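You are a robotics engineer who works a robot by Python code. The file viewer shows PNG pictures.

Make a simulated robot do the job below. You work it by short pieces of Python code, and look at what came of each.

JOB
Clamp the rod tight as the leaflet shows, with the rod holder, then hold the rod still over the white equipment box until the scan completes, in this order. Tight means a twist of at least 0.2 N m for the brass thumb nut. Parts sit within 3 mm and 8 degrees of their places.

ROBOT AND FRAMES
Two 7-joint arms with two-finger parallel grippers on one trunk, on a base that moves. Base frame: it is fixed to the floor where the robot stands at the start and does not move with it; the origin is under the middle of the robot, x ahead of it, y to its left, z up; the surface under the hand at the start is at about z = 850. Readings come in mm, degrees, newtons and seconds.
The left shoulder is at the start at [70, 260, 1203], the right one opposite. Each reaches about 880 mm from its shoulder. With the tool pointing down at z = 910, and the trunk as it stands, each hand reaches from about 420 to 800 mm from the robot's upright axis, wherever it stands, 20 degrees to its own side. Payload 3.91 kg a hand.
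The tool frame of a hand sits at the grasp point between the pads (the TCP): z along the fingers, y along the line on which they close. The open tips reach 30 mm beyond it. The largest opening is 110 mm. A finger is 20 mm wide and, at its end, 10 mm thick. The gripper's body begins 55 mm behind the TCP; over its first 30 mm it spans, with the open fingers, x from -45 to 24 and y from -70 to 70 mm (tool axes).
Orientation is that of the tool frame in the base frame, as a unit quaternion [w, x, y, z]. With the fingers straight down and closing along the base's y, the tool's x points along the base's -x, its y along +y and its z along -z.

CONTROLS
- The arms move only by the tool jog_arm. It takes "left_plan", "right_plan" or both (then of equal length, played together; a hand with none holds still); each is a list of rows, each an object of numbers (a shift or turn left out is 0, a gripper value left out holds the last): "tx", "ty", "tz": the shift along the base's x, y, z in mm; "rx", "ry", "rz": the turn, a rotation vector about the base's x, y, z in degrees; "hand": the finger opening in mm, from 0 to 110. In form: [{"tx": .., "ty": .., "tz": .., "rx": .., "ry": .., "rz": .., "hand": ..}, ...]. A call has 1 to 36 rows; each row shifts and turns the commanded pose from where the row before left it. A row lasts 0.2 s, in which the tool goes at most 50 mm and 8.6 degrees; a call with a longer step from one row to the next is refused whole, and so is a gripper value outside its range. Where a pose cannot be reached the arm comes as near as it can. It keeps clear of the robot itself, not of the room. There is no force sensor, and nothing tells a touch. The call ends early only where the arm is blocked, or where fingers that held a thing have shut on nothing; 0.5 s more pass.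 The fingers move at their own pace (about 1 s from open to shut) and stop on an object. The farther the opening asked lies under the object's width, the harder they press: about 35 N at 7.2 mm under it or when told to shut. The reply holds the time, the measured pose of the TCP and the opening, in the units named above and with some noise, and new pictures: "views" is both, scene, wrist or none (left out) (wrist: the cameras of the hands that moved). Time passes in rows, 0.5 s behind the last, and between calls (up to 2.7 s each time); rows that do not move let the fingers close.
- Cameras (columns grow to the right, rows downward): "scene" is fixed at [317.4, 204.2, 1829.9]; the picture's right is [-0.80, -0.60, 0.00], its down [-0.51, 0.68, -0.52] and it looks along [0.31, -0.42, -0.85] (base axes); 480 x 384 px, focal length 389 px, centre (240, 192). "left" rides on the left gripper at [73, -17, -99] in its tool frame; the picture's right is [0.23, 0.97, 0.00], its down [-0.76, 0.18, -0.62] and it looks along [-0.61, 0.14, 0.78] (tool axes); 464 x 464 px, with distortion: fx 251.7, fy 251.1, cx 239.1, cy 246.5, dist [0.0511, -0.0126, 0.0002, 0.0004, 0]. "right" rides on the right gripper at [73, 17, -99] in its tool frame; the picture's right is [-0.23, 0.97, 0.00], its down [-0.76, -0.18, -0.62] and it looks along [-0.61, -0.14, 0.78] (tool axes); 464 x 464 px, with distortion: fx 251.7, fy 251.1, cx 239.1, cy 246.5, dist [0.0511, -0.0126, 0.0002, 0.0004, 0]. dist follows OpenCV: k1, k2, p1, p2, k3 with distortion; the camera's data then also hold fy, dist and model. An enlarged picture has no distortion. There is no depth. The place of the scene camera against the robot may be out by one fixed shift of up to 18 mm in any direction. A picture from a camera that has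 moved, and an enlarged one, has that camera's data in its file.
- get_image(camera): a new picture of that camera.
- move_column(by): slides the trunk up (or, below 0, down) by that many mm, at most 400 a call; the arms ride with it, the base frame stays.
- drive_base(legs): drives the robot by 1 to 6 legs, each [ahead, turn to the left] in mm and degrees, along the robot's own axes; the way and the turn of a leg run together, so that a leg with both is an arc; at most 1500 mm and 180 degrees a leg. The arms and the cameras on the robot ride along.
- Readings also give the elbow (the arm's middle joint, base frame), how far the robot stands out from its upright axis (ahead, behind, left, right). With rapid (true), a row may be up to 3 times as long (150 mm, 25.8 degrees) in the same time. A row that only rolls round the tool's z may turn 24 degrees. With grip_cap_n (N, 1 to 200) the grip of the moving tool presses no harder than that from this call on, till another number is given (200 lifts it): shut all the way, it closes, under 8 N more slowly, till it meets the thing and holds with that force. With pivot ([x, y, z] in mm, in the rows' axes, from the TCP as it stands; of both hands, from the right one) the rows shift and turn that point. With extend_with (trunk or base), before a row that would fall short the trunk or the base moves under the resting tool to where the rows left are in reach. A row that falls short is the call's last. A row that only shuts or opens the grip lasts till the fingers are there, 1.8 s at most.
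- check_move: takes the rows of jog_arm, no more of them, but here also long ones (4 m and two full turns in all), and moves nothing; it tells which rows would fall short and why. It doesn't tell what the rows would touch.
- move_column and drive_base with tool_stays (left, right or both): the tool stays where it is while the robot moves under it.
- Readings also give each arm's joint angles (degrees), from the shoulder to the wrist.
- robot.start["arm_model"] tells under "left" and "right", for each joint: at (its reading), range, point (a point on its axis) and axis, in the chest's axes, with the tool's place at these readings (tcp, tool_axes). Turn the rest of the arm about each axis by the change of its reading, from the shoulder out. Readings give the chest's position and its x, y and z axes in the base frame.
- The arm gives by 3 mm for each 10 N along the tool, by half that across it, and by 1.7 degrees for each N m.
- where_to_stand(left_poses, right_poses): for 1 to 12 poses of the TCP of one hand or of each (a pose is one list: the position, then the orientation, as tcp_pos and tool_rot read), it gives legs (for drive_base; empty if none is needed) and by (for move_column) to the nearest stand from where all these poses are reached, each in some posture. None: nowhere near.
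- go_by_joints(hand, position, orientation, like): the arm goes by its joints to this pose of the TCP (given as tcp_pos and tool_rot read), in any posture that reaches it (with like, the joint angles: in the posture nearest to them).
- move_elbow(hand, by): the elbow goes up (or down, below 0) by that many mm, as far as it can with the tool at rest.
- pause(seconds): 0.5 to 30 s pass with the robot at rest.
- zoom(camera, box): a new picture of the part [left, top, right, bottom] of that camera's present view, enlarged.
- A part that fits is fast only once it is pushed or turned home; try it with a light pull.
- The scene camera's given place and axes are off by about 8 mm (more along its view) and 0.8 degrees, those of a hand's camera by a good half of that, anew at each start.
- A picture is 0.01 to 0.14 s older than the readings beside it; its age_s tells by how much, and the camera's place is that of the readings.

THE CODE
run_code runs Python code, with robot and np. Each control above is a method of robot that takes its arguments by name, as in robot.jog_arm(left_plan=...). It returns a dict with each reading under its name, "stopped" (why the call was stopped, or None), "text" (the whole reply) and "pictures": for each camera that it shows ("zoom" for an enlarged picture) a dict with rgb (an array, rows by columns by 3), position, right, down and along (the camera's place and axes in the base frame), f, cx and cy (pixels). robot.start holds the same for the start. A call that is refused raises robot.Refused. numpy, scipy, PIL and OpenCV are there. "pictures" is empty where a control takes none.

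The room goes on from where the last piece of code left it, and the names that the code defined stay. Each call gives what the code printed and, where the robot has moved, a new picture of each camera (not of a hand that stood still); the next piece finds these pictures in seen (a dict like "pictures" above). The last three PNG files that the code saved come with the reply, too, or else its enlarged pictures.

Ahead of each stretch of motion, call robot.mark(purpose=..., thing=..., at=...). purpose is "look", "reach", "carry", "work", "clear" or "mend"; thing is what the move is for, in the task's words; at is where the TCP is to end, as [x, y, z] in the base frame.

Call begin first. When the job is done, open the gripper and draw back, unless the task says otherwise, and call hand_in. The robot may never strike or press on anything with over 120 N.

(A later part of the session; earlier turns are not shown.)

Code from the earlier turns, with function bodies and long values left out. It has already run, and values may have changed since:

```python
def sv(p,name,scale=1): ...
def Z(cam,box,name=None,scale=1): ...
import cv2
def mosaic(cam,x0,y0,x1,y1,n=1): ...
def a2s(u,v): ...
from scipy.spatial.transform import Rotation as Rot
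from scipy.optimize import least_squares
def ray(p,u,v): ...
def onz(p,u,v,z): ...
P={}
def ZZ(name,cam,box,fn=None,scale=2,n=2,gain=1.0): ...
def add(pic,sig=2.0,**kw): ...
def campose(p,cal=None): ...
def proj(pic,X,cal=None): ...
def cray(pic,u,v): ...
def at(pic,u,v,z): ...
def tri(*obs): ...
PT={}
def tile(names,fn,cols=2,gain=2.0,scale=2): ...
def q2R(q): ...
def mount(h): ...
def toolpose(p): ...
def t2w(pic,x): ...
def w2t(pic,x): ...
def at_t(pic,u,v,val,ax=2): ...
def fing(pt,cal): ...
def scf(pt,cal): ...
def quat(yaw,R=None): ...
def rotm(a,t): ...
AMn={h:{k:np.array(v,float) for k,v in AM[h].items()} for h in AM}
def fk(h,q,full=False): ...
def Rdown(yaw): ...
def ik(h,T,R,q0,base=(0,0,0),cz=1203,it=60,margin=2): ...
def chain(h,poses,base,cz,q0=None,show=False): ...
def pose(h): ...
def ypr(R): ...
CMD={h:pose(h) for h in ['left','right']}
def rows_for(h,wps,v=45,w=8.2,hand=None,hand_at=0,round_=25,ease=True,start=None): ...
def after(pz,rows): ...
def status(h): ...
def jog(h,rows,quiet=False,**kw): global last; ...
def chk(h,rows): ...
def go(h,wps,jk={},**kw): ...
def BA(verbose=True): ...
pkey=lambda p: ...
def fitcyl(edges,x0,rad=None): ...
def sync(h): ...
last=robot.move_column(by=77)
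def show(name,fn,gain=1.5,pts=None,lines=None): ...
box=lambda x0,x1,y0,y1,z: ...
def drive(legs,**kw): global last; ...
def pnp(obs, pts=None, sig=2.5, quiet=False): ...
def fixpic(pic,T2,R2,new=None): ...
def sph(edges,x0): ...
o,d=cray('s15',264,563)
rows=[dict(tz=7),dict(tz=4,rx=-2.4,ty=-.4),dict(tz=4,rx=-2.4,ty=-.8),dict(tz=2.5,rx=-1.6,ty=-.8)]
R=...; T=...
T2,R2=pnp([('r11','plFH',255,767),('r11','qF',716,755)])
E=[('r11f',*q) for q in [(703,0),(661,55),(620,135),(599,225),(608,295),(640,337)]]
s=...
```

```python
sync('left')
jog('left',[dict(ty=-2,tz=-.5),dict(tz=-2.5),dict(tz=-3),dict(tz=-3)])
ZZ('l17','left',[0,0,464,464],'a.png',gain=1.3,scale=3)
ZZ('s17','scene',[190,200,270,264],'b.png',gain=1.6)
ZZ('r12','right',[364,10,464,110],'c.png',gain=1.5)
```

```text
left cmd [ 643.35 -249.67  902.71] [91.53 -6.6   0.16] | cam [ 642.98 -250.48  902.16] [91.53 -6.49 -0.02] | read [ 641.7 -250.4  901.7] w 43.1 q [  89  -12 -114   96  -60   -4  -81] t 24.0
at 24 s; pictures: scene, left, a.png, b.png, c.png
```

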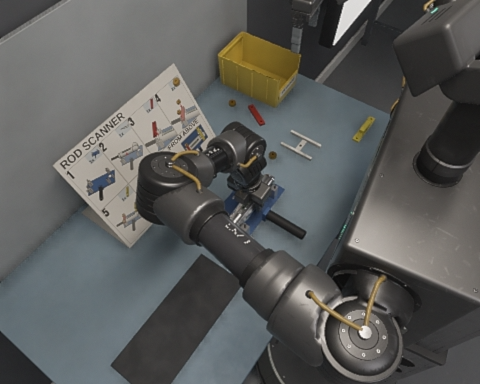

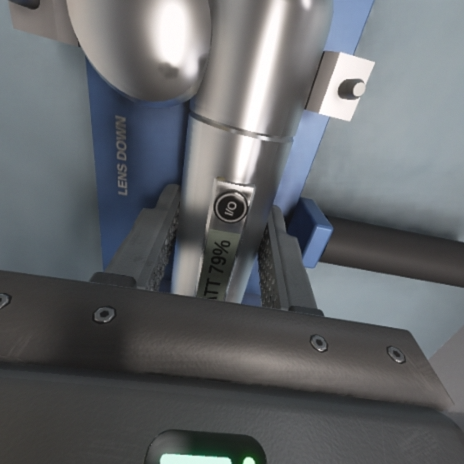

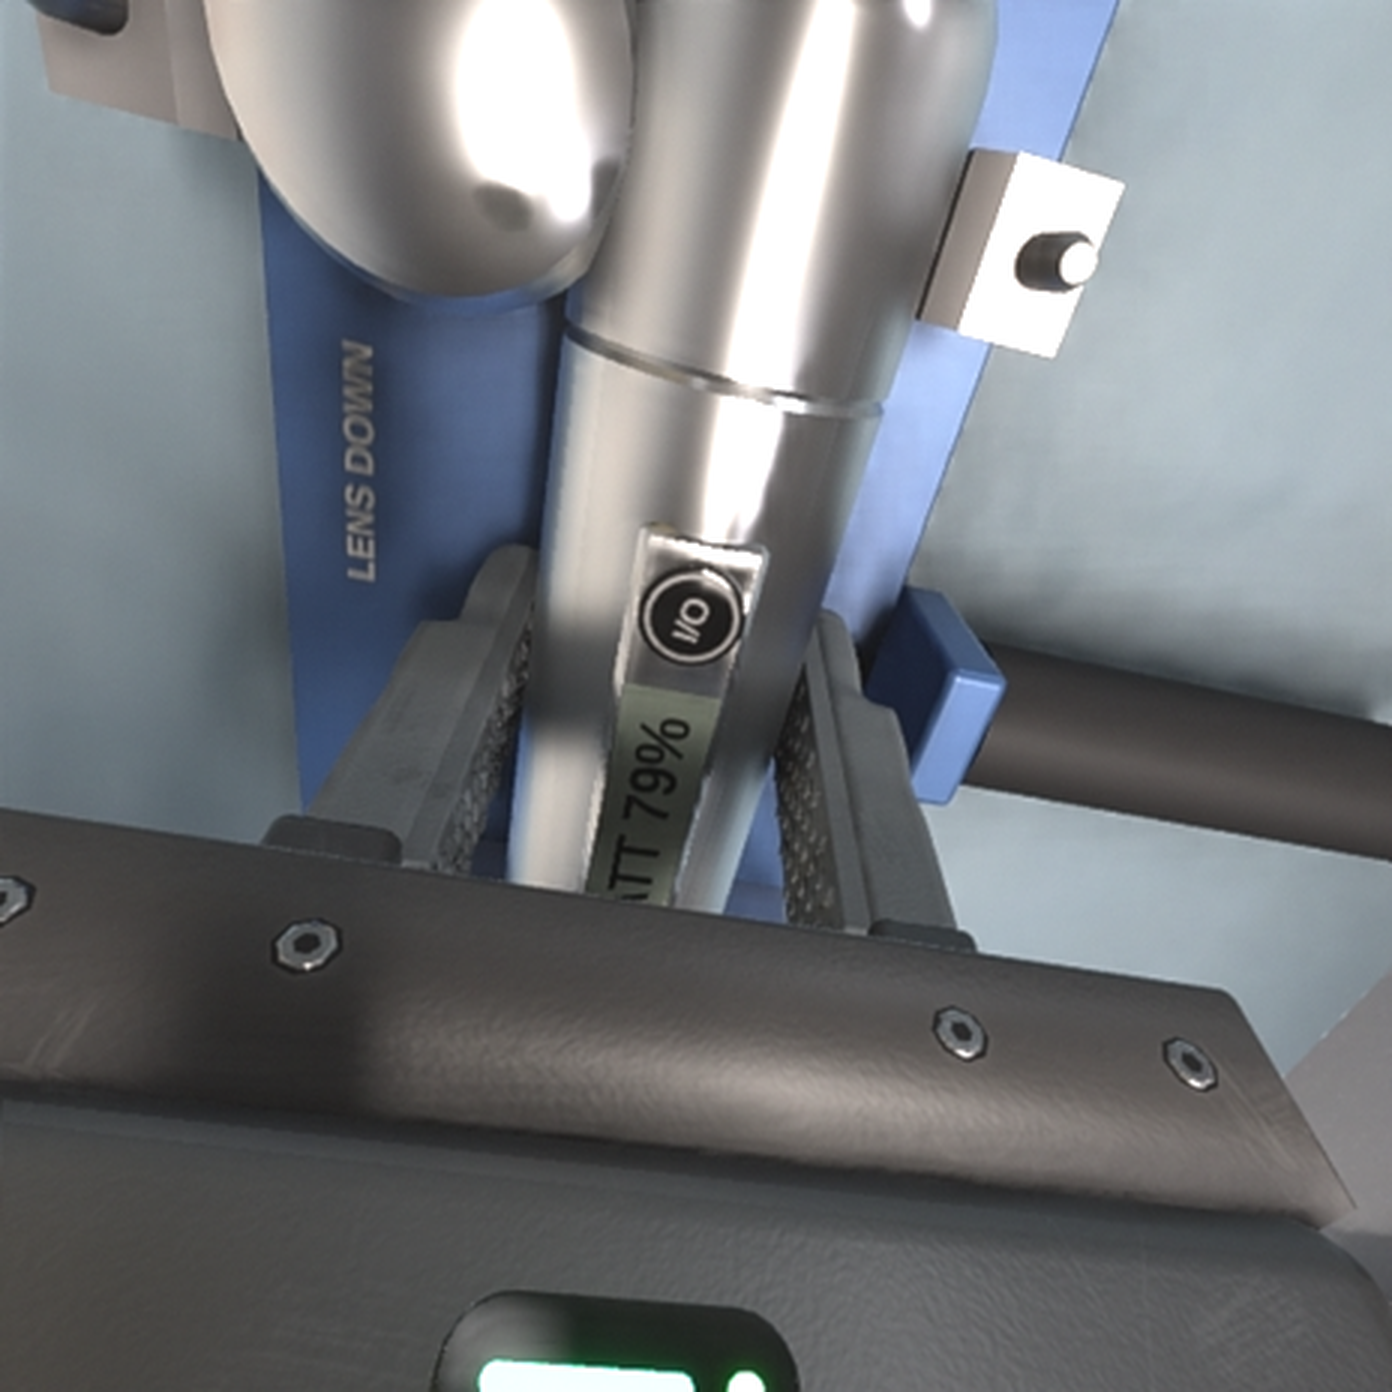

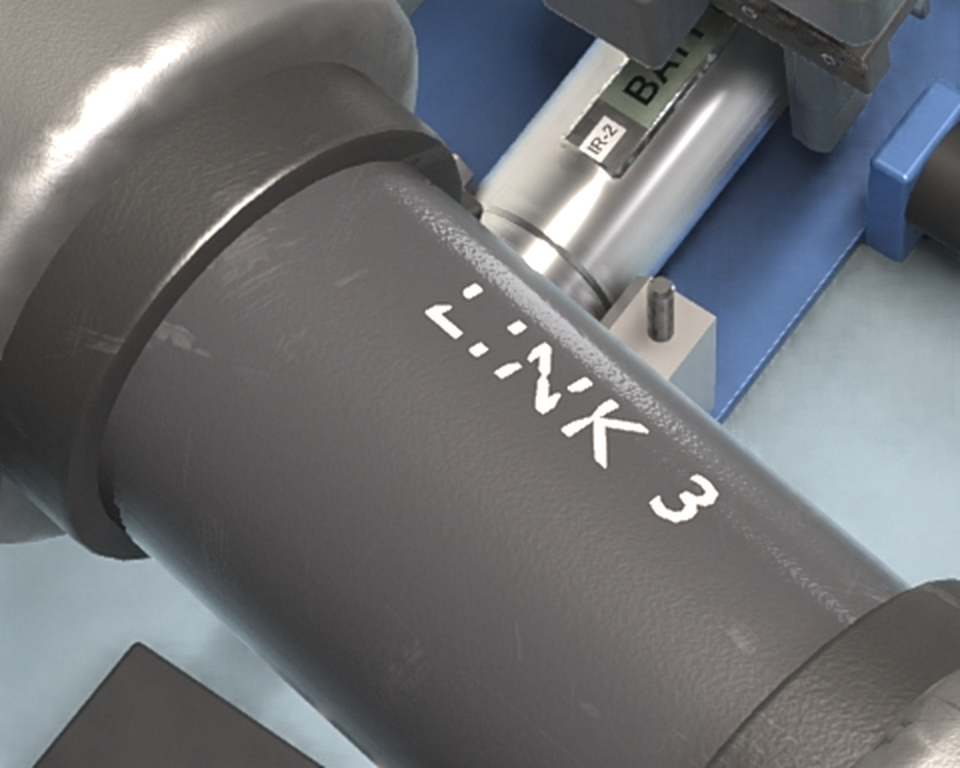

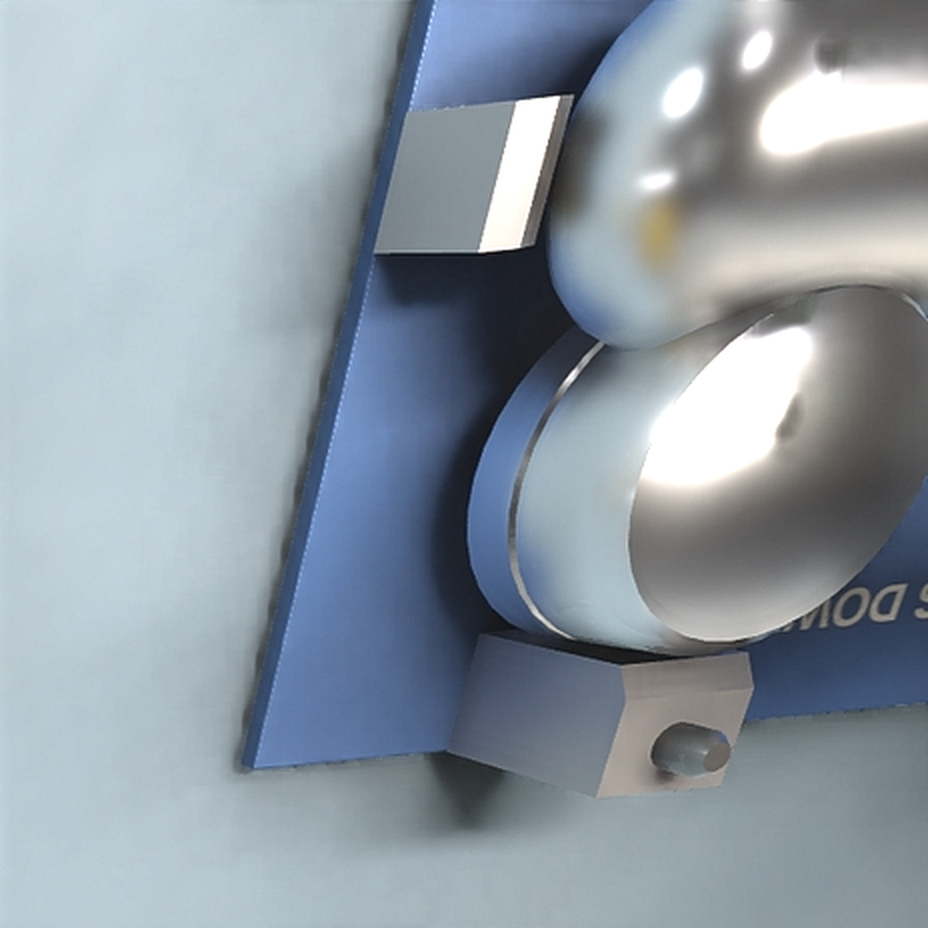

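```python
robot.mark(purpose='carry',thing='rod',at=[643,-249,891])
sync('left')
jog('left',[dict(ty=1.5,tz=-1.5),dict(tz=-3),dict(tz=-3),dict(tz=-2.5),dict(tz=-1.5)])
ZZ('l18','left',[0,0,464,464],'a.png',gain=1.3,scale=3)
ZZ('s18','scene',[190,200,270,264],'b.png',gain=1.6)
ZZ('r13','right',[364,10,464,110],'c.png',gain=1.5)
```

```text
left cmd [ 642.98 -248.98  890.66] [91.53 -6.49 -0.02] | cam [ 643.11 -249.1   891.75] [91.49 -6.3   0.21] | read [ 641.5 -248.1  892.6] w 43.1 q [  88  -12 -115   95  -60   -5  -82] t 25.2
at 25 s; pictures: scene, left, a.png, b.png, c.png
```

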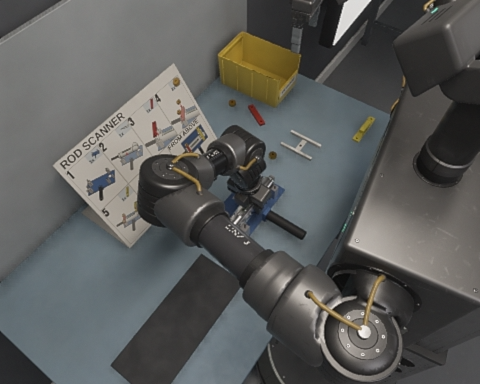

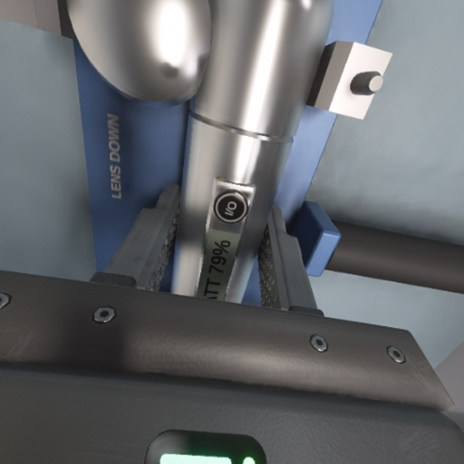

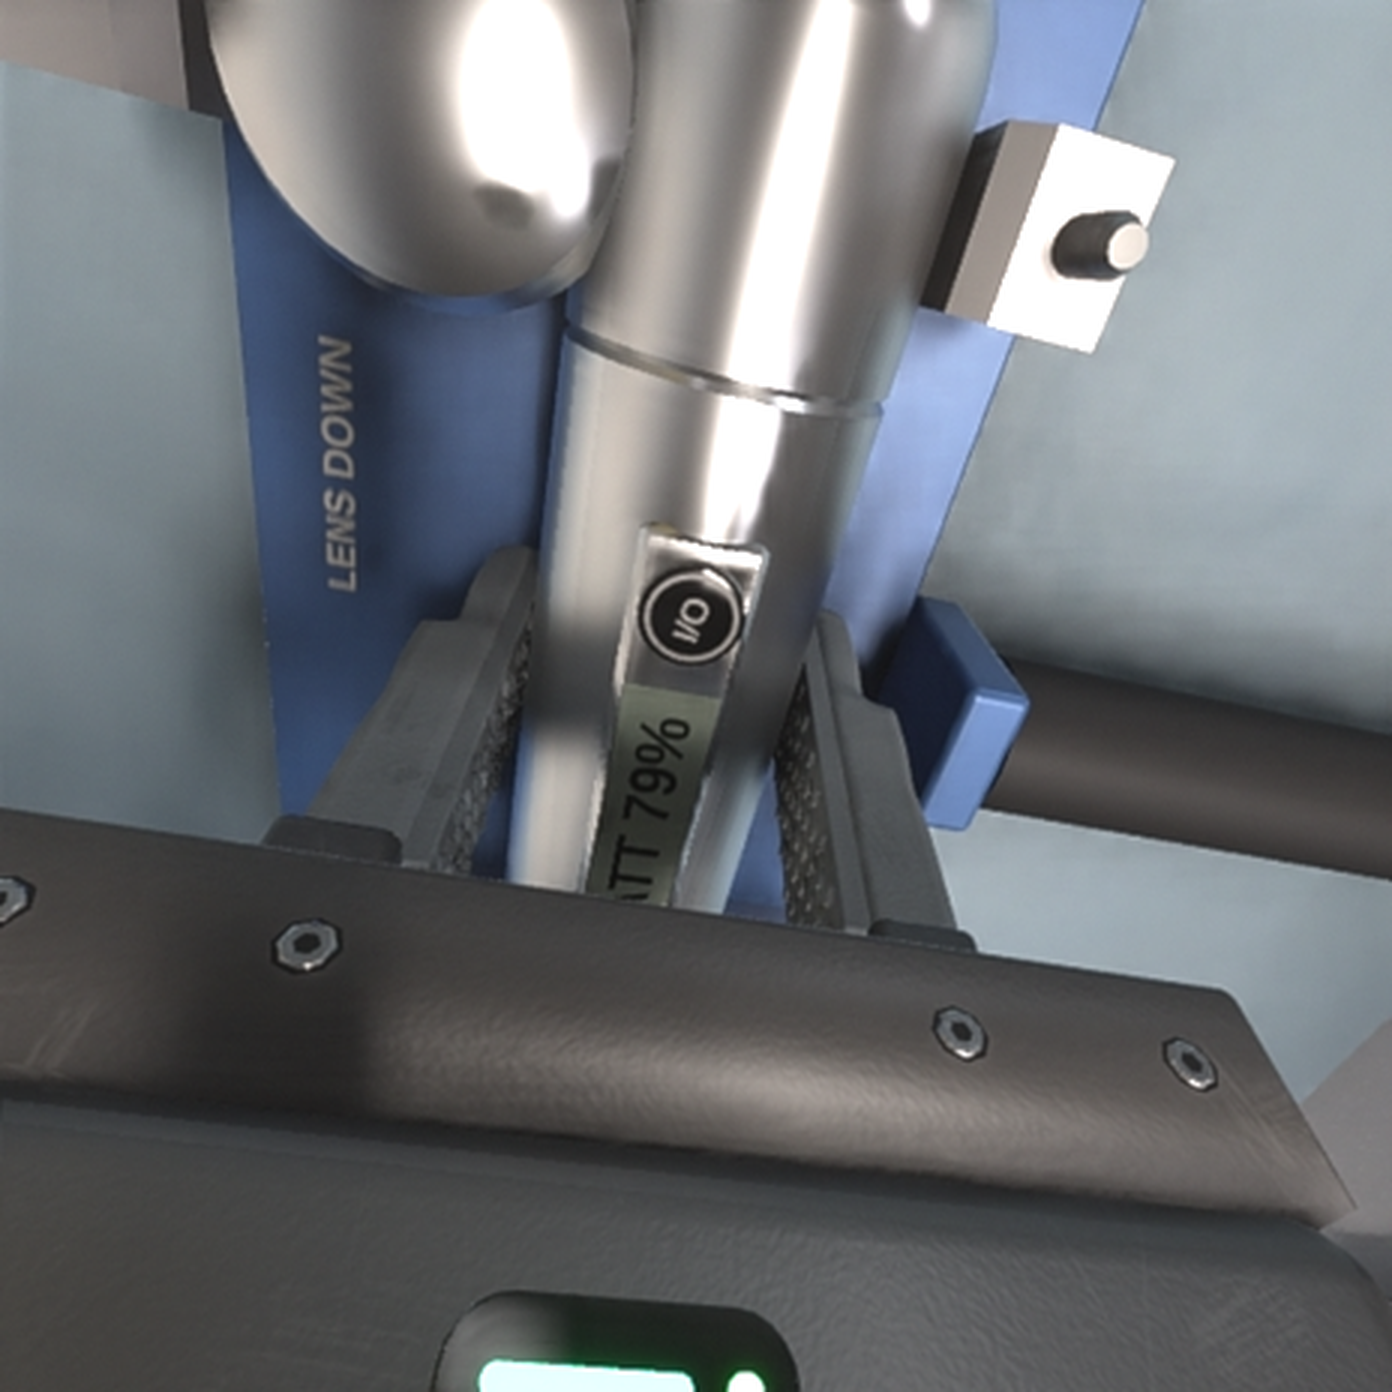

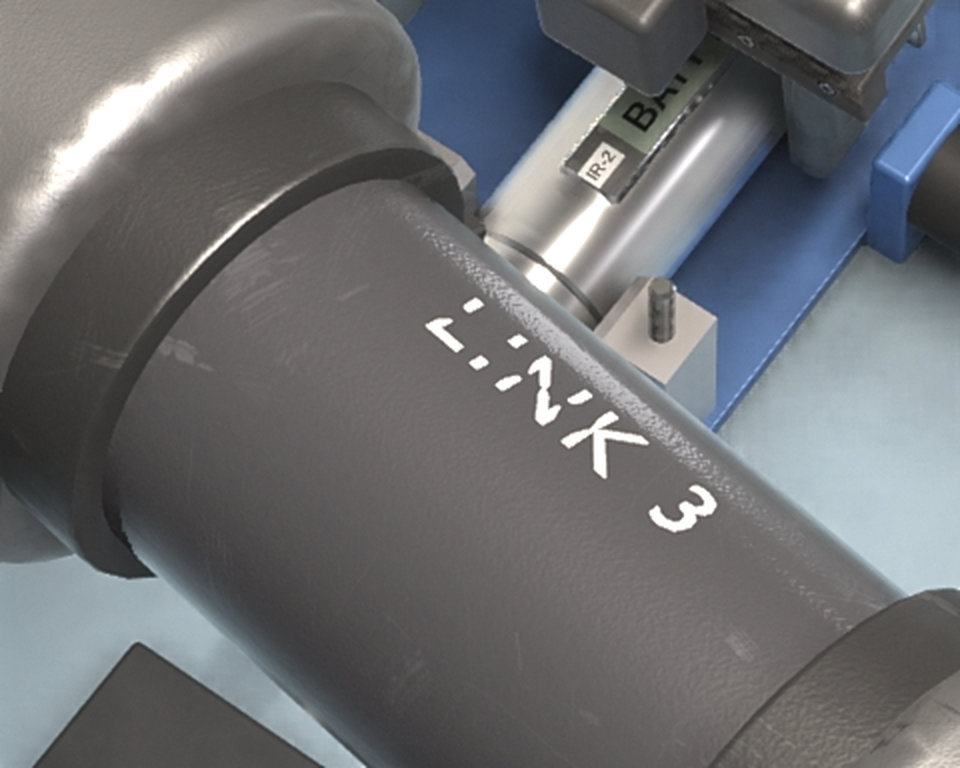

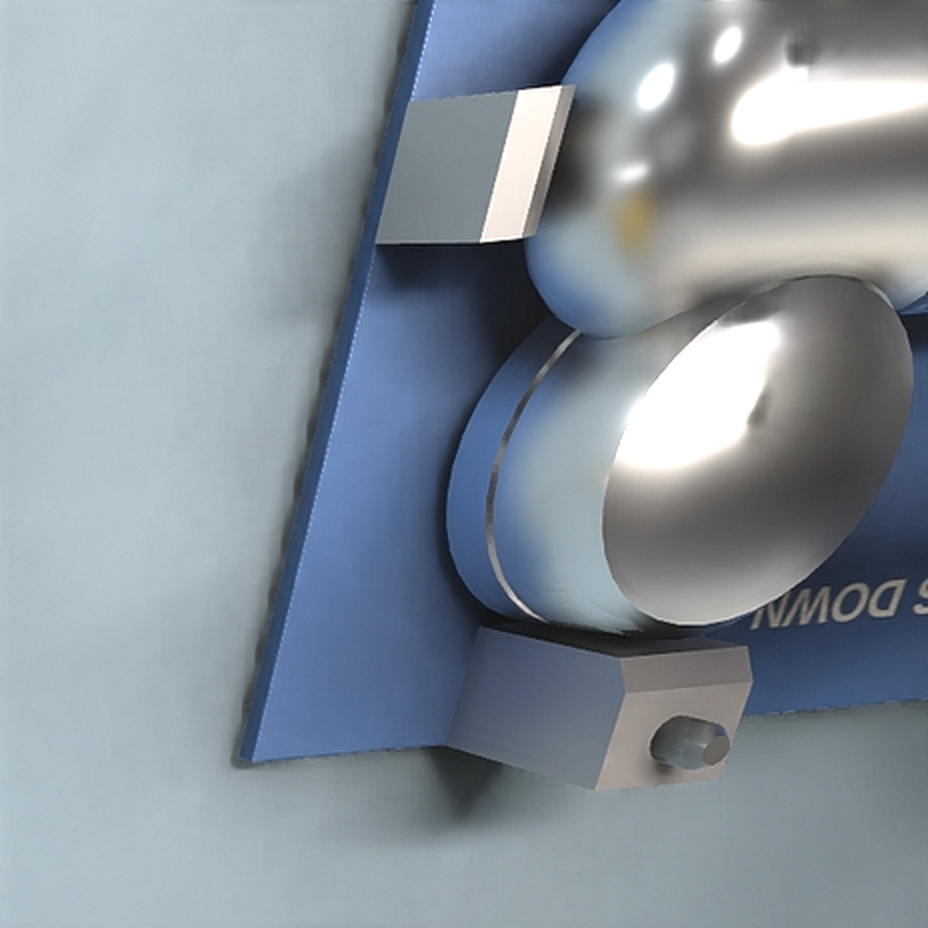

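```python
def Rtilt(yaw,tilt): # tilt>0 swings the fingers toward the camera's side (tool +x)
    return Rdown(yaw)@Rot.from_euler('y',tilt,degrees=True).as_matrix()
sync('left')
T0,R0=CMD['left']
rows=[dict(hand=56)]+rows_for('left',[(T0+[0,6,75],R0),([625,-120,1000],Rtilt(92,40)),([610,50,975],Rtilt(92,92))],v=45,round_=20)
print(len(rows),Rtilt(92,92)[:,2],chk('left',rows))
q=np.array(last['left_joint angles'],float);pz=CMD['left']
for i,r_ in enumerate(rows):
    pz=after(pz,[r_]);q,e=ik('left',*pz,q,(250,-235,10.3),1279)
    if i%3==0 or i==len(rows)-1: print(pz[0],q.round(),round(e,1),fk('left',q,True)[2][3].round())
```

```text
15 [ 0.03 -1.    0.03] True
[ 643.11 -249.1   891.75] [  88.  -12. -115.   95.  -60.   -4.  -83.] 0.0 [433. 153. -25.]
[ 640.14 -222.99  971.59] [  95.   -3. -107.  108.  -60.   -2.  -79.] 0.0 [445. 212.  27.]
[ 627.91 -139.62  994.54] [  89.   27. -104.  124.  -44.   -6.  -97.] 0.0 [421. 405. -16.]
[619.93 -62.52 991.55] [  76.   50. -102.  121.  -26.   12. -122.] 0.0 [327. 530. -72.]
[613.31  12.49 980.52] [  63.   59. -101.  108.  -10.   43. -134.] 0.0 [ 263.  570. -105.]
[610.  50. 975.] [  55.   60.  -98.   99.   -0.   59. -132.] 0.0 [ 245.  572. -128.]
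at 25 s; pictures: scene
```

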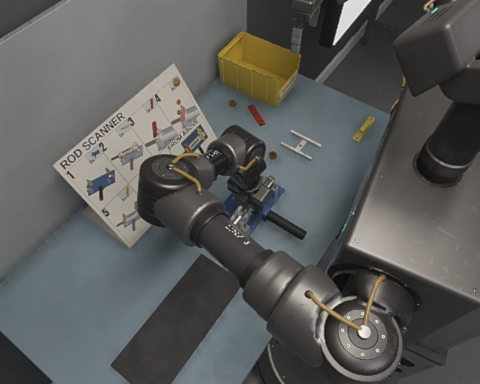

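```python
robot.mark(purpose='clear',thing='rod',at=[610,50,975])
rows[5]['hand']=90.
r=jog('left',rows)
print(r['left_elbow'])
ZZ('l19','left',[0,0,464,464],'a.png',gain=1.3,scale=3)
ZZ('s19','scene',[195,155,315,251],'b.png',gain=1.6)
```

```text
left cmd [610.  50. 975.] [  92.    -92.   -135.02] | cam [611.51  51.18 973.54] [  92.2   -92.05 -132.81] | read [609.6  50.5 972.1] w 90.3 q [  53   60  -96   98   -1   59 -133] t 29.2
[385.3, 373.1, 1148.8]
at 29 s; pictures: scene, left, a.png, b.png
```

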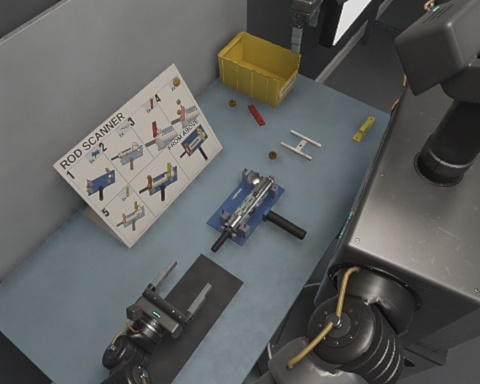

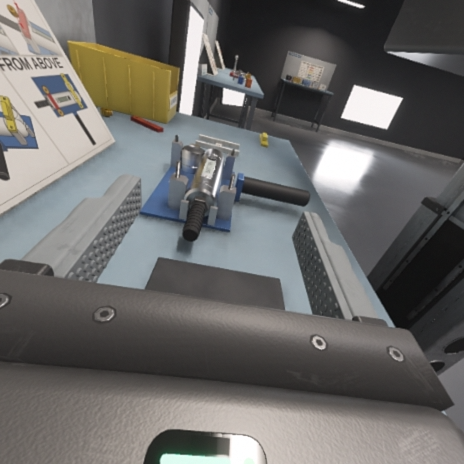

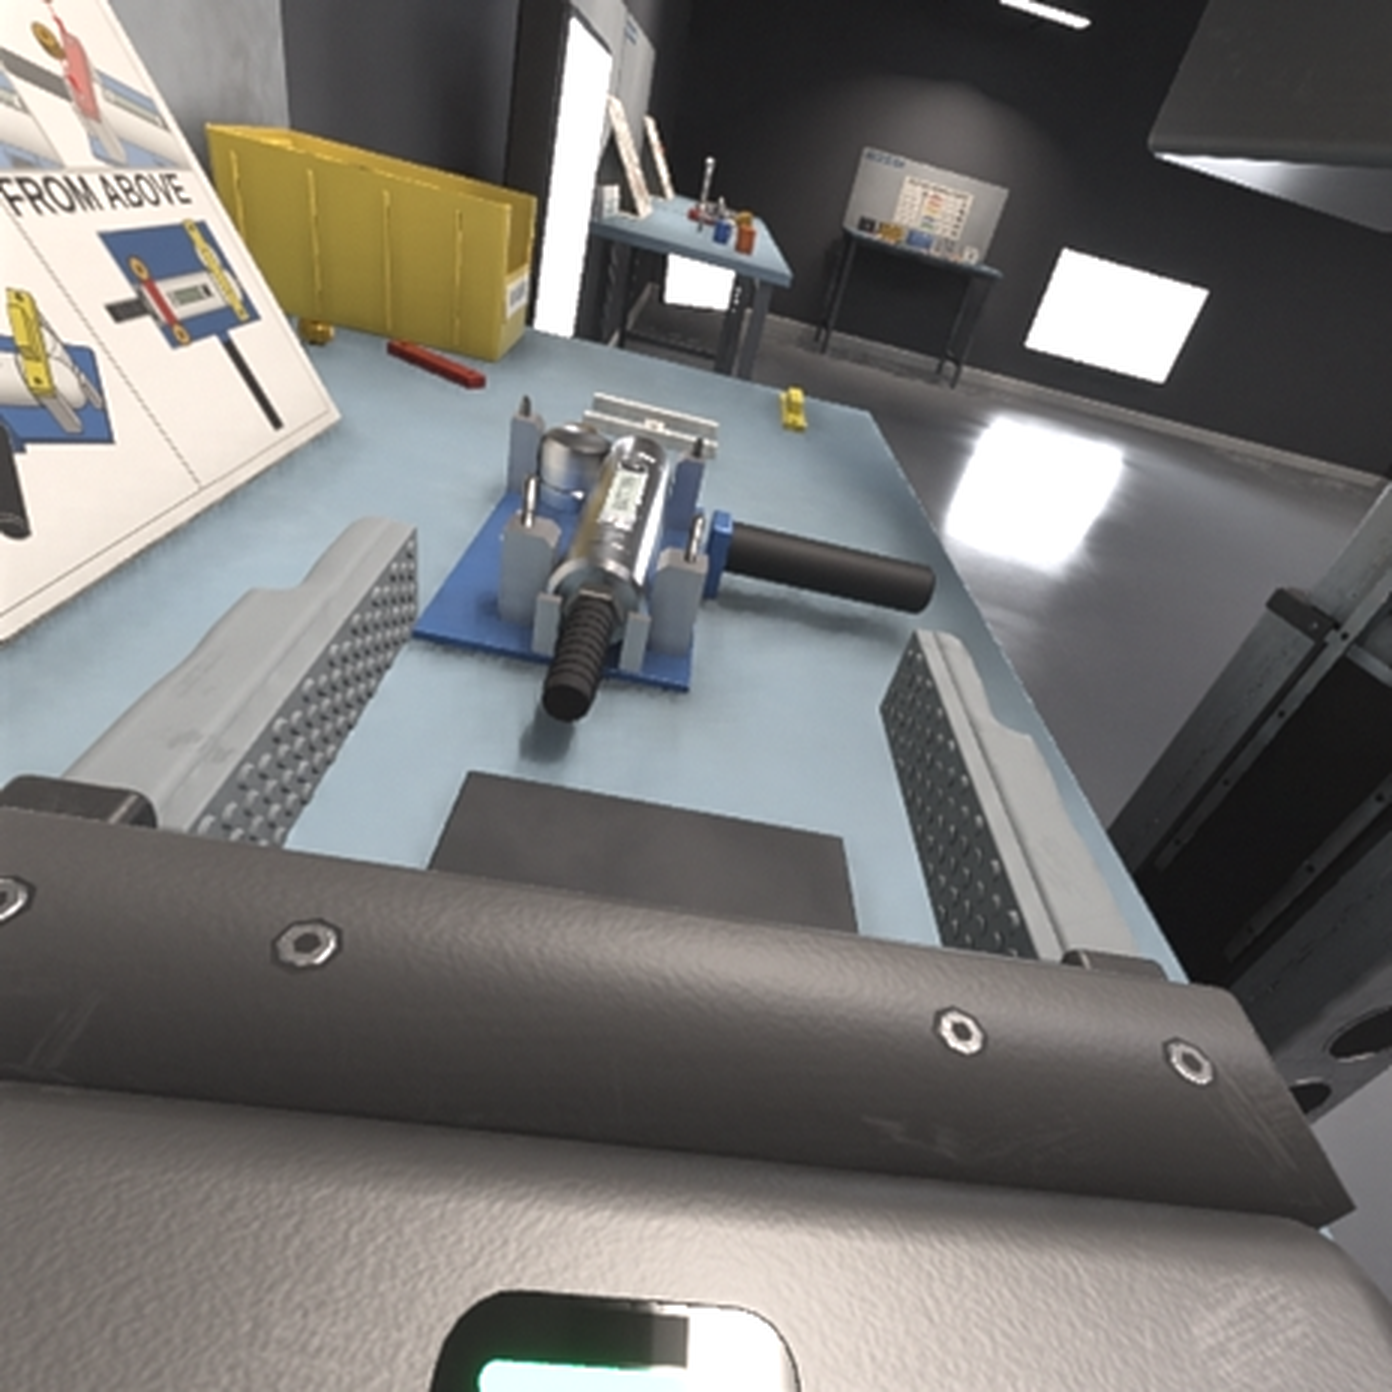

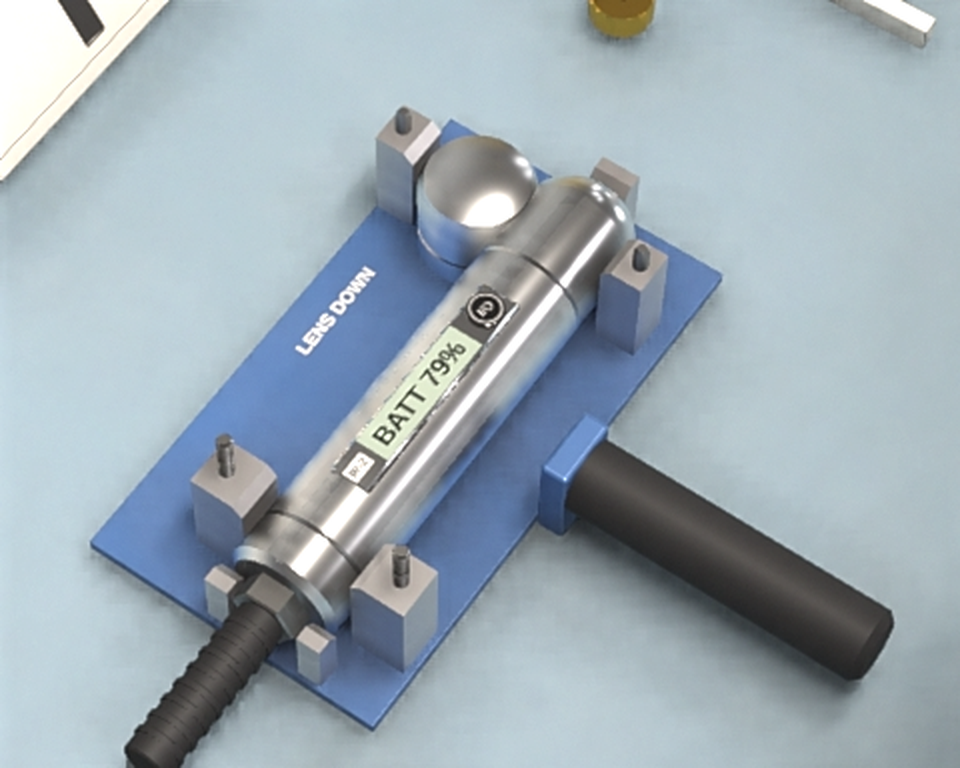

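```python
ZZ('l20','left',[190,25,270,105],'a.png',gain=1.0)
ZZ('l21','left',[268,40,345,117],'b.png',gain=1.2)
ZZ('l22','left',[135,120,255,240],'c.png',gain=1.0,scale=3)
ZZ('s20','scene',[200,190,280,254]);ZZ('s21','scene',[220,145,300,209])
```

```text
at 29 s; pictures: a.png, b.png, c.png
```

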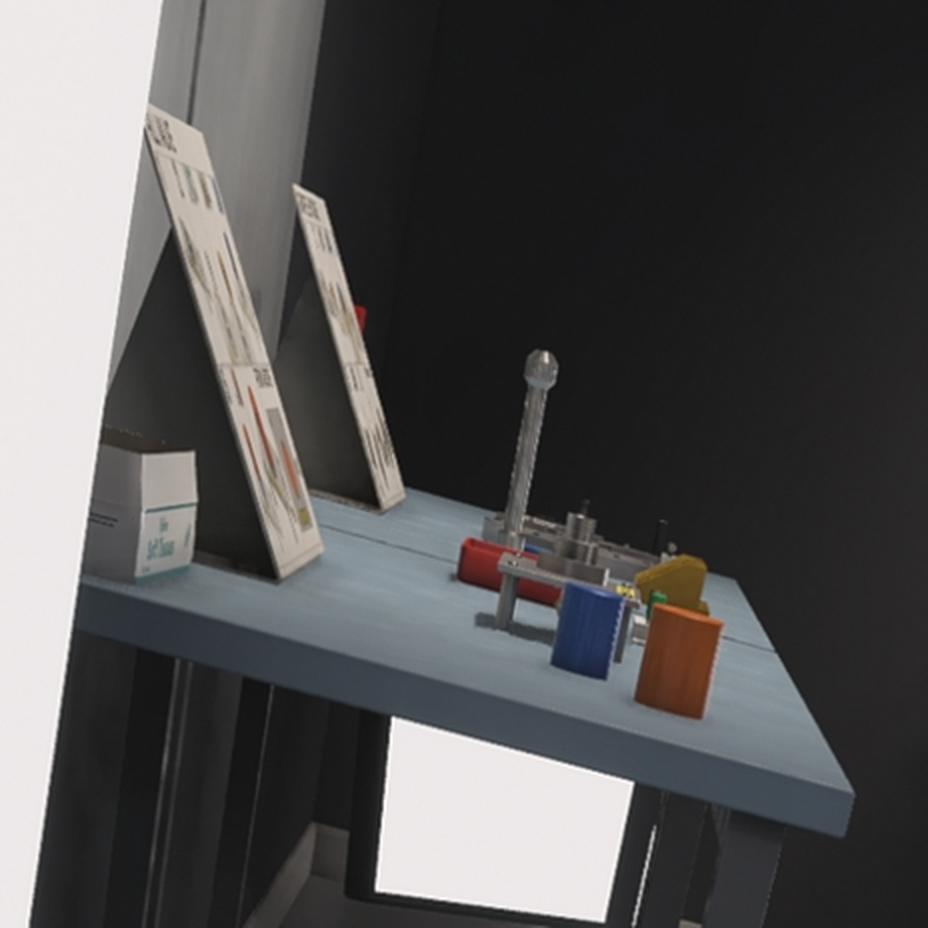

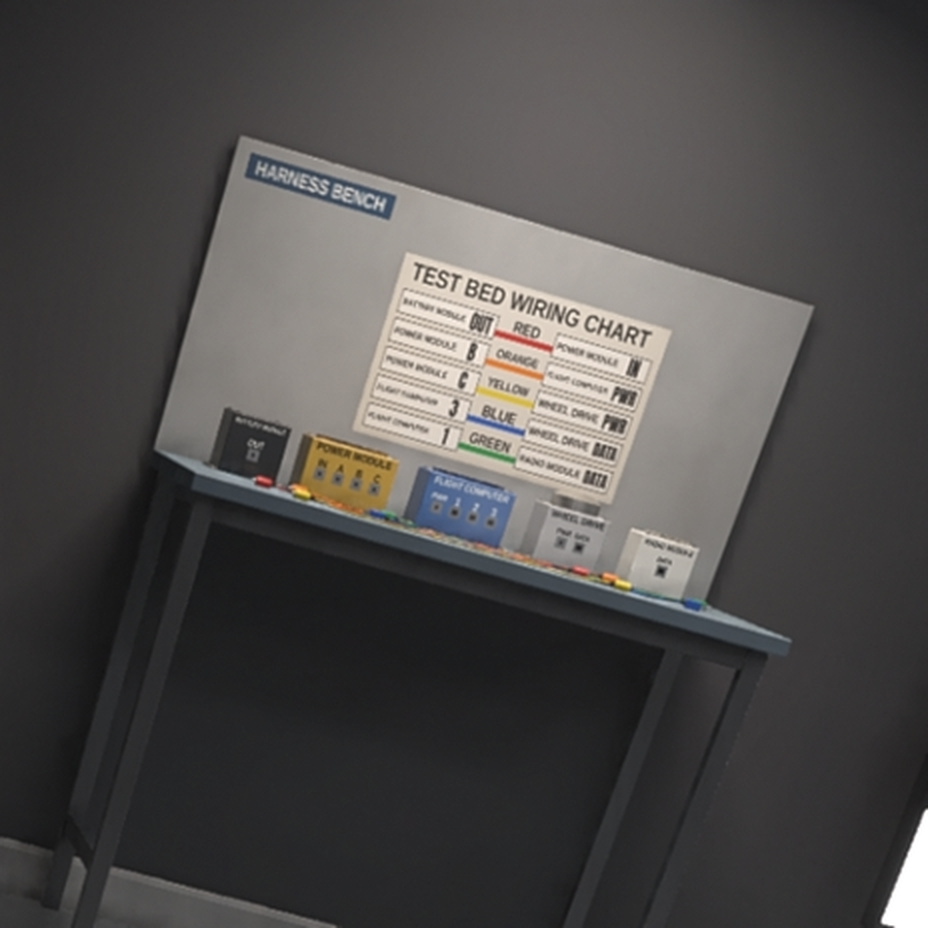

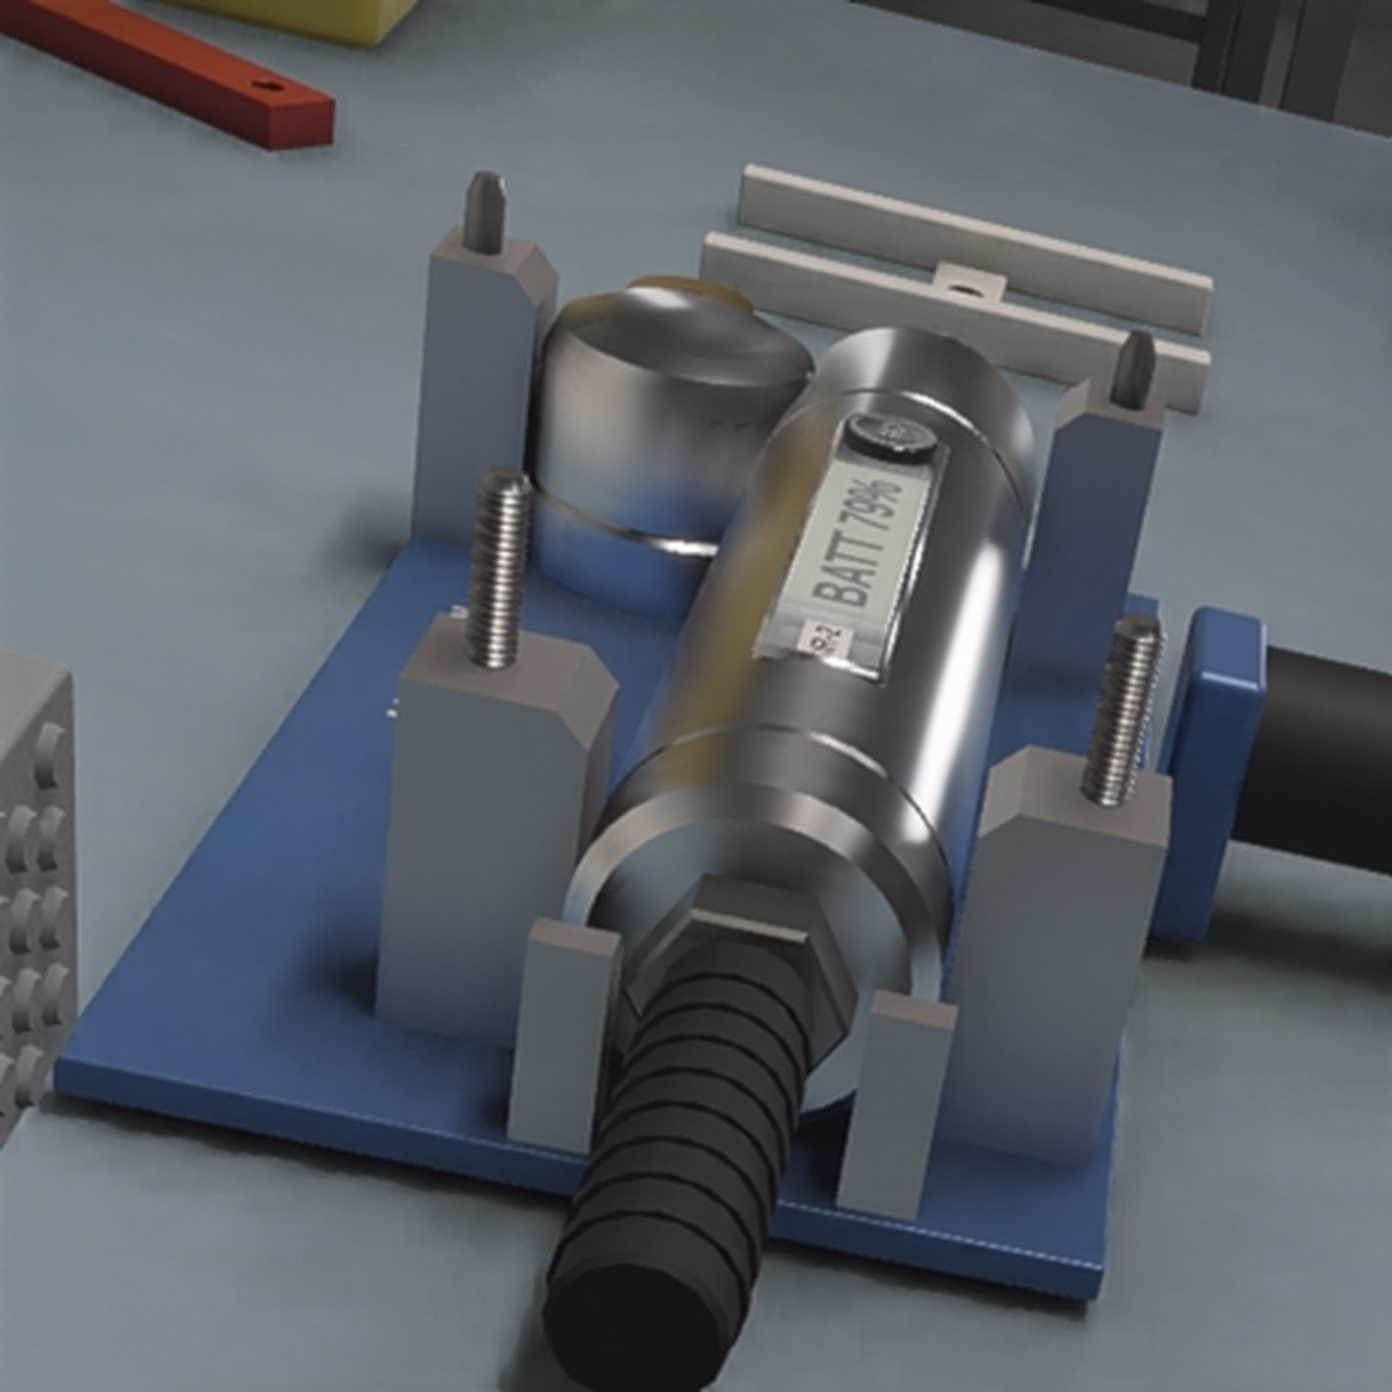

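```python
def shift(a,b,u,v,r=22,s=2,m=25):
    A=P[a]['rgb'].astype('float32');B=P[b]['rgb'].astype('float32');u=int(u/s);v=int(v/s)
    t=cv2.resize(A[v-r:v+r,u-r:u+r],None,fx=4,fy=4,interpolation=cv2.INTER_CUBIC)
    x0,y0=max(0,u-r-m),max(0,v-r-m)
    S=cv2.resize(B[y0:v+r+m,x0:u+r+m],None,fx=4,fy=4,interpolation=cv2.INTER_CUBIC)
    _,c,_,l=cv2.minMaxLoc(cv2.matchTemplate(S,t,cv2.TM_CCOEFF_NORMED))
    return (np.array(l)/4+[x0,y0]-[u-r,v-r])*s,round(c,2)
print(shift('s1','s20',75,397),shift('s1','s20',498,670),shift('s2','s21',779,529),shift('s2','s21',200,585))
add('l22',sig=3,sF=(505,474),sN=(1140,622),qF=(487,175),qN=(1141,335),pF_FT=(401,677),pF_NT=(557,709),pF_cNT=(587,753),pN_NT=(1166,848),pN_FT=(1013,816),plFT=(54,1058),plNT=(1101,1266),sNb=(1105,797),red2=(266,86),H1=(1213,278),H2=(750,164),H3=(1209,364),H4=(704,243))
BA(['plNT','sN','sF','qN','qF','red1','red2','redA','redD','nut1','nut2','binA','y1','y2'])
BASE=(250.5,-234.8,10.3);CZ=1279
rng=np.random.default_rng(0)
def sols(h,T,R,n=60,base=None,cz=None):
    out=[]
    lo,hi=AMn[h]['range'].T.copy();lo[6]=-180;hi[6]=180
    for i in range(n):
        q,e=ik(h,T,R,rng.uniform(lo,hi),base or BASE,cz or CZ,margin=3)
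        if e<.3: q[6]=(q[6]+180)%360-180;out.append(q)
    return sorted(out,key=lambda q:q[0])
for tl in (0,-15):
    print('tilt',tl)
    for q in sols('right',[830,-546.6,882],Rtilt(-28.5,tl),80)[::2]: print(q.round(),fk('right',q,True)[2][3].round())
```

```text
(array([ 1.5, -1.5]), 0.99) (array([0., 0.]), 0.99) (array([4. , 2.5]), 0.99) (array([3.5, 0. ]), 0.99)
cost 47.523206690195124 n 257
scene [-6.27 -1.13 11.29  0.71 -0.61  0.38] +- [2.38 2.28 1.82 0.15 0.15 0.12]
left [10.8  -1.15  2.63 -0.03 -0.56  0.08] +- [0.32 0.3  0.31 0.11 0.1  0.09]
right [-1.32 -1.65 -7.49 -0.09 -0.71  0.33] +- [0.39 0.37 0.39 0.12 0.12 0.07]
  pe left [ 314  -41 1212] [-0.58  0.19  0.26  0.02  0.02  0.08]
  pe left [ 596   -2 1085] [-0.08 -0.7  -0.08  0.04  0.   -0.01]
  pe left [ 625  154 1043] [ 0.42  1.42 -0.44 -0.1  -0.02 -0.12]
  pe left [ 662 -320 1038] [-0.04 -0.57  0.33  0.02 -0.03 -0.02]
  pe left [ 667 -308 1108] [ 0.96  0.69 -0.5  -0.01  0.02  0.07]
  pe right [ 330 -412 1235] [ 0.07  0.45 -0.15 -0.03 -0.03 -0.02]
  pe right [ 330 -412 1312] [-0.07  0.27 -0.04 -0.    0.    0.05]
  pe right [ 647 -583 1312] [ 0.22  0.15 -0.08  0.    0.01  0.04]
  pe right [ 648 -582 1312] [ 0.04  0.17  0.   -0.01 -0.    0.02]
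  pe scene [ 317  204 1830] [-0.12  0.1   0.07 -0.01 -0.04  0.02]
bad ('l13', 'bFT', array([7.05, 0.16]))
binA [ 805.14 -626.92  972.78] [1.01 0.84 1.5 ]
nut1 [ 698.08 -440.83  865.68] [0.69 0.59 0.87]
nut2 [ 934.6  -543.81  865.69] [1.1  0.89 0.89]
plNT [ 594.45 -140.46  857.72] [0.47 0.5  0.73]
qF [ 714.33 -318.63  912.55] [0.58 0.56 0.68]
qN [ 612.85 -321.36  912.49] [0.46 0.44 0.67]
red1 [ 871.31 -569.21  859.41] [0.99 0.87 0.97]
red2 [ 808.26 -535.03  859.39] [0.84 0.75 0.95]
redA [ 803.36 -521.61  859.39] [0.84 0.75 0.96]
redD [ 794.33 -538.43  859.39] [0.83 0.76 0.96]
sF [ 677.54 -170.18  923.21] [0.53 0.67 0.67]
sN [ 605.73 -171.85  923.15] [0.43 0.47 0.65]
y1 [ 522.46 -758.2   857.83] [1.21 2.13 2.2 ]
y2 [ 522.03 -657.37  857.83] [1.15 1.6  2.19]
tilt 0
[ 69.  50. -82.  86. -81. -12. 162.] [ 320. -531.  -89.]
[ 71.  50. -85.  86. -80. -11. 163.] [ 321. -532.  -84.]
[ 74.  51. -90.  87. -77. -10. 164.] [ 324. -532.  -74.]
[  79.  -14.  100.   87.   77.  -10. -123.] [ 437. -198.  -75.]
[  80.   50. -101.   88.  -71.   -6.  166.] [ 331. -531.  -51.]
[  85.  -13.  111.   88.   68.   -4. -127.] [ 443. -206.  -41.]
[  86.  -12.  113.   89.   66.   -3. -128.] [ 444. -209.  -35.]
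[  89.   48. -117.   90.  -62.   -1.  170.] [ 342. -524.  -20.]
[  92.   -9.  124.   91.   56.    2. -133.] [ 448. -226.   -1.]
[  96.   45. -131.   91.  -53.    3.  174.] [ 354. -512.    9.]
[ 100.   42. -140.   92.  -47.    6.  177.] [ 362. -501.   26.]
[ 101.   41. -144.   92.  -43.    7.  179.] [ 367. -494.   34.]
[ 101.   -1.  144.   93.   36.    9. -142.] [ 446. -273.   51.]
[ 101.   -1.  144.   93.   36.    9. -142.] [ 446. -273.   51.]
[ 101.   -1.  144.   93.   36.    9. -142.] [ 446. -273.   51.]
tilt -15
[  15.   14.    4.  104.   14. -108.   20.] [ 197. -353. -345.]
[  15.   13.    6.  104.   10. -108.   22.] [ 198. -347. -347.]
[  17.    6.   18.  104.  -16. -109.   34.] [ 208. -309. -350.]
[  18.   23.  -13.  102.   44. -111.    6.] [ 205. -401. -326.]
[  18.   24.  -14.  102.   47. -111.    5.] [ 207. -405. -323.]
[  19.   25.  -17.  102.   52. -112.    3.] [ 210. -412. -319.]
[  21.    0.   30.  103.  -38. -110.   44.] [ 228. -277. -344.]
[  23.   -3.   36.  102.  -50. -111.   50.] [ 243. -261. -338.]
[  24.   -3.   38.  101.  -53. -112.   51.] [ 247. -258. -336.]
[  24.   -3.   38.  101.  -54. -112.   51.] [ 248. -257. -335.]
[ 64.  52. -78.  98. -81. -31. 171.] [ 305. -539. -105.]
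[ 65.  52. -79.  98. -81. -31. 171.] [ 305. -539. -104.]
[ 65.  52. -79.  98. -80. -31. 171.] [ 306. -539. -103.]
[ 69.  52. -85.  98. -78. -29. 172.] [ 309. -540.  -91.]
[ 76.  52. -98.  99. -72. -26. 174.] [ 319. -539.  -65.]
[  80.   51. -104.  100.  -68.  -24.  176.] [ 324. -537.  -51.]
[  86.  -20.  115.  101.   54.  -18. -129.] [ 433. -157.  -38.]
[  86.  -20.  115.  101.   53.  -18. -129.] [ 433. -157.  -37.]
[  89.  -18.  120.  102.   49.  -17. -131.] [ 437. -166.  -20.]
[  95.  -14.  131.  103.   39.  -14. -135.] [ 443. -190.   13.]
[ 101.   42. -142.  102.  -46.  -16. -175.] [ 364. -498.   30.]
[ 101.   41. -144.  102.  -44.  -15. -174.] [ 366. -494.   34.]
[ 101.   41. -144.  102.  -44.  -15. -174.] [ 367. -494.   34.]
at 29 s; pictures: none, as the robot has not moved
```

```python
Rg=Rtilt(151.5,12);Rpl=Rtilt(181.4,12)
q1,e=ik('right',[770,-550,1080],Rg,[110,45,-110,95,-70,10,0],BASE,CZ,margin=8);print(q1.round(),e)
q=q1
for T,R in [([825,-544,883],Rg),([800,-520,1000],Rg),([625,-171,990],Rpl),([625,-171,925],Rpl)]:
    q,e=ik('right',T,R,q,BASE,CZ);print(q.round(),e)
q0=np.array(last['right_joint angles'])
Rb=Rot.from_euler('z',BASE[2],degrees=True).as_matrix()
for s in np.linspace(0,1,9):
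    t,r_,pts,_=fk('right',q0+s*(q1-q0),True);print(Rb@t+[BASE[0],BASE[1],CZ],(Rb@r_)[:,2],Rb@pts[3]+[BASE[0],BASE[1],CZ])
print('bin rim',at('r7',228,503,973),at('r7',315,927,973),at('s11',625,513,973),at('s11',73,275,973))
print('red bottom',at('l22',270,149,850),PT['redA'],tri(('l22',270,149),('s6',600,557)),tri(('l22',332,142),('s6',662,533),('r7',653,141)))
```

```text
[ 125.   54. -127.  124.  -76.    0.   14.] 0.0001280382797626608
[  96.   46. -131.  101.  -54.  -15.    1.] 0.004373813136444065
[ 111.   48. -127.  116.  -68.   -8.   13.] 0.00027072196165069904
[ 105.   -9. -112.  121.  -70.   -8.   46.] 0.023480614851665756
[  97.  -11. -119.  115.  -68.  -15.   43.] 0.00045651841213471594
[ 722.89 -585.46 1211.05] [ 0. -0. -1.] [ 519.92 -721.84 1525.89]
[ 698.22 -663.66 1197.36] [ 0.08  0.08 -0.99] [ 451.66 -782.45 1489.04]
[ 675.73 -695.71 1151.5 ] [ 0.12  0.19 -0.97] [ 412.82 -825.45 1424.78]
[ 670.3  -681.53 1095.39] [ 0.12  0.31 -0.94] [ 411.41 -847.65 1352.83]
[ 680.71 -635.2  1050.64] [ 0.08  0.4  -0.91] [ 444.9  -849.02 1294.44]
[ 698.15 -579.35 1027.08] [ 0.03  0.41 -0.91] [ 501.11 -832.49 1266.57]
[ 717.53 -537.07 1023.86] [ 0.01  0.32 -0.95] [ 561.9  -803.04 1277.69]
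[ 740.92 -525.   1039.46] [ 0.06  0.15 -0.99] [ 608.07 -766.39 1326.3 ]
[ 770. -550. 1080.] [ 0.18 -0.1  -0.98] [ 623.87 -727.72 1402.1 ]
bin rim [ 806.4  -617.42  973.  ] [ 890.4  -609.76  973.  ] [ 804.17 -617.66  973.  ] [1034.58 -603.35  973.  ]
red bottom [ 806.02 -532.73  850.  ] [ 803.36 -521.61  859.39] (array([ 801.74, -520.05,  853.4 ]), [0.74, 0.74]) (array([ 793.47, -538.73,  852.32]), [1.04, 0.78, 0.55])
at 29 s; pictures: none, as the robot has not moved
```

```python
robot.mark(purpose='reach',thing='red bar',at=[829,-546,884])
q1,e=ik('right',[775,-540,1070],Rg,[115,45,-135,115,-65,0,10],BASE,CZ,margin=8);print(q1.round(),e)
last=robot.go_by_joints(hand='right',position=[775,-540,1070],orientation=quat(0,Rg),like=[float(a) for a in q1])
print(last['stopped']);sync('right');status('right')
ZZ('r14','right',[0,0,464,464],'a.png',gain=1.2,scale=3)
```

```text
[ 127.   50. -133.  124.  -70.   -0.   16.] 0.0021816224934615726
None
right cmd [ 774.38 -541.88 1069.65] [151.51  -5.99 -10.7 ] | cam [ 774.38 -541.88 1069.65] [151.51  -5.99 -10.7 ] | read [ 774.  -540.7 1069.5] w 110.0 q [ 124   51 -130  124  -72   -1   16] t 34.5
at 35 s; pictures: scene, right, a.png
```

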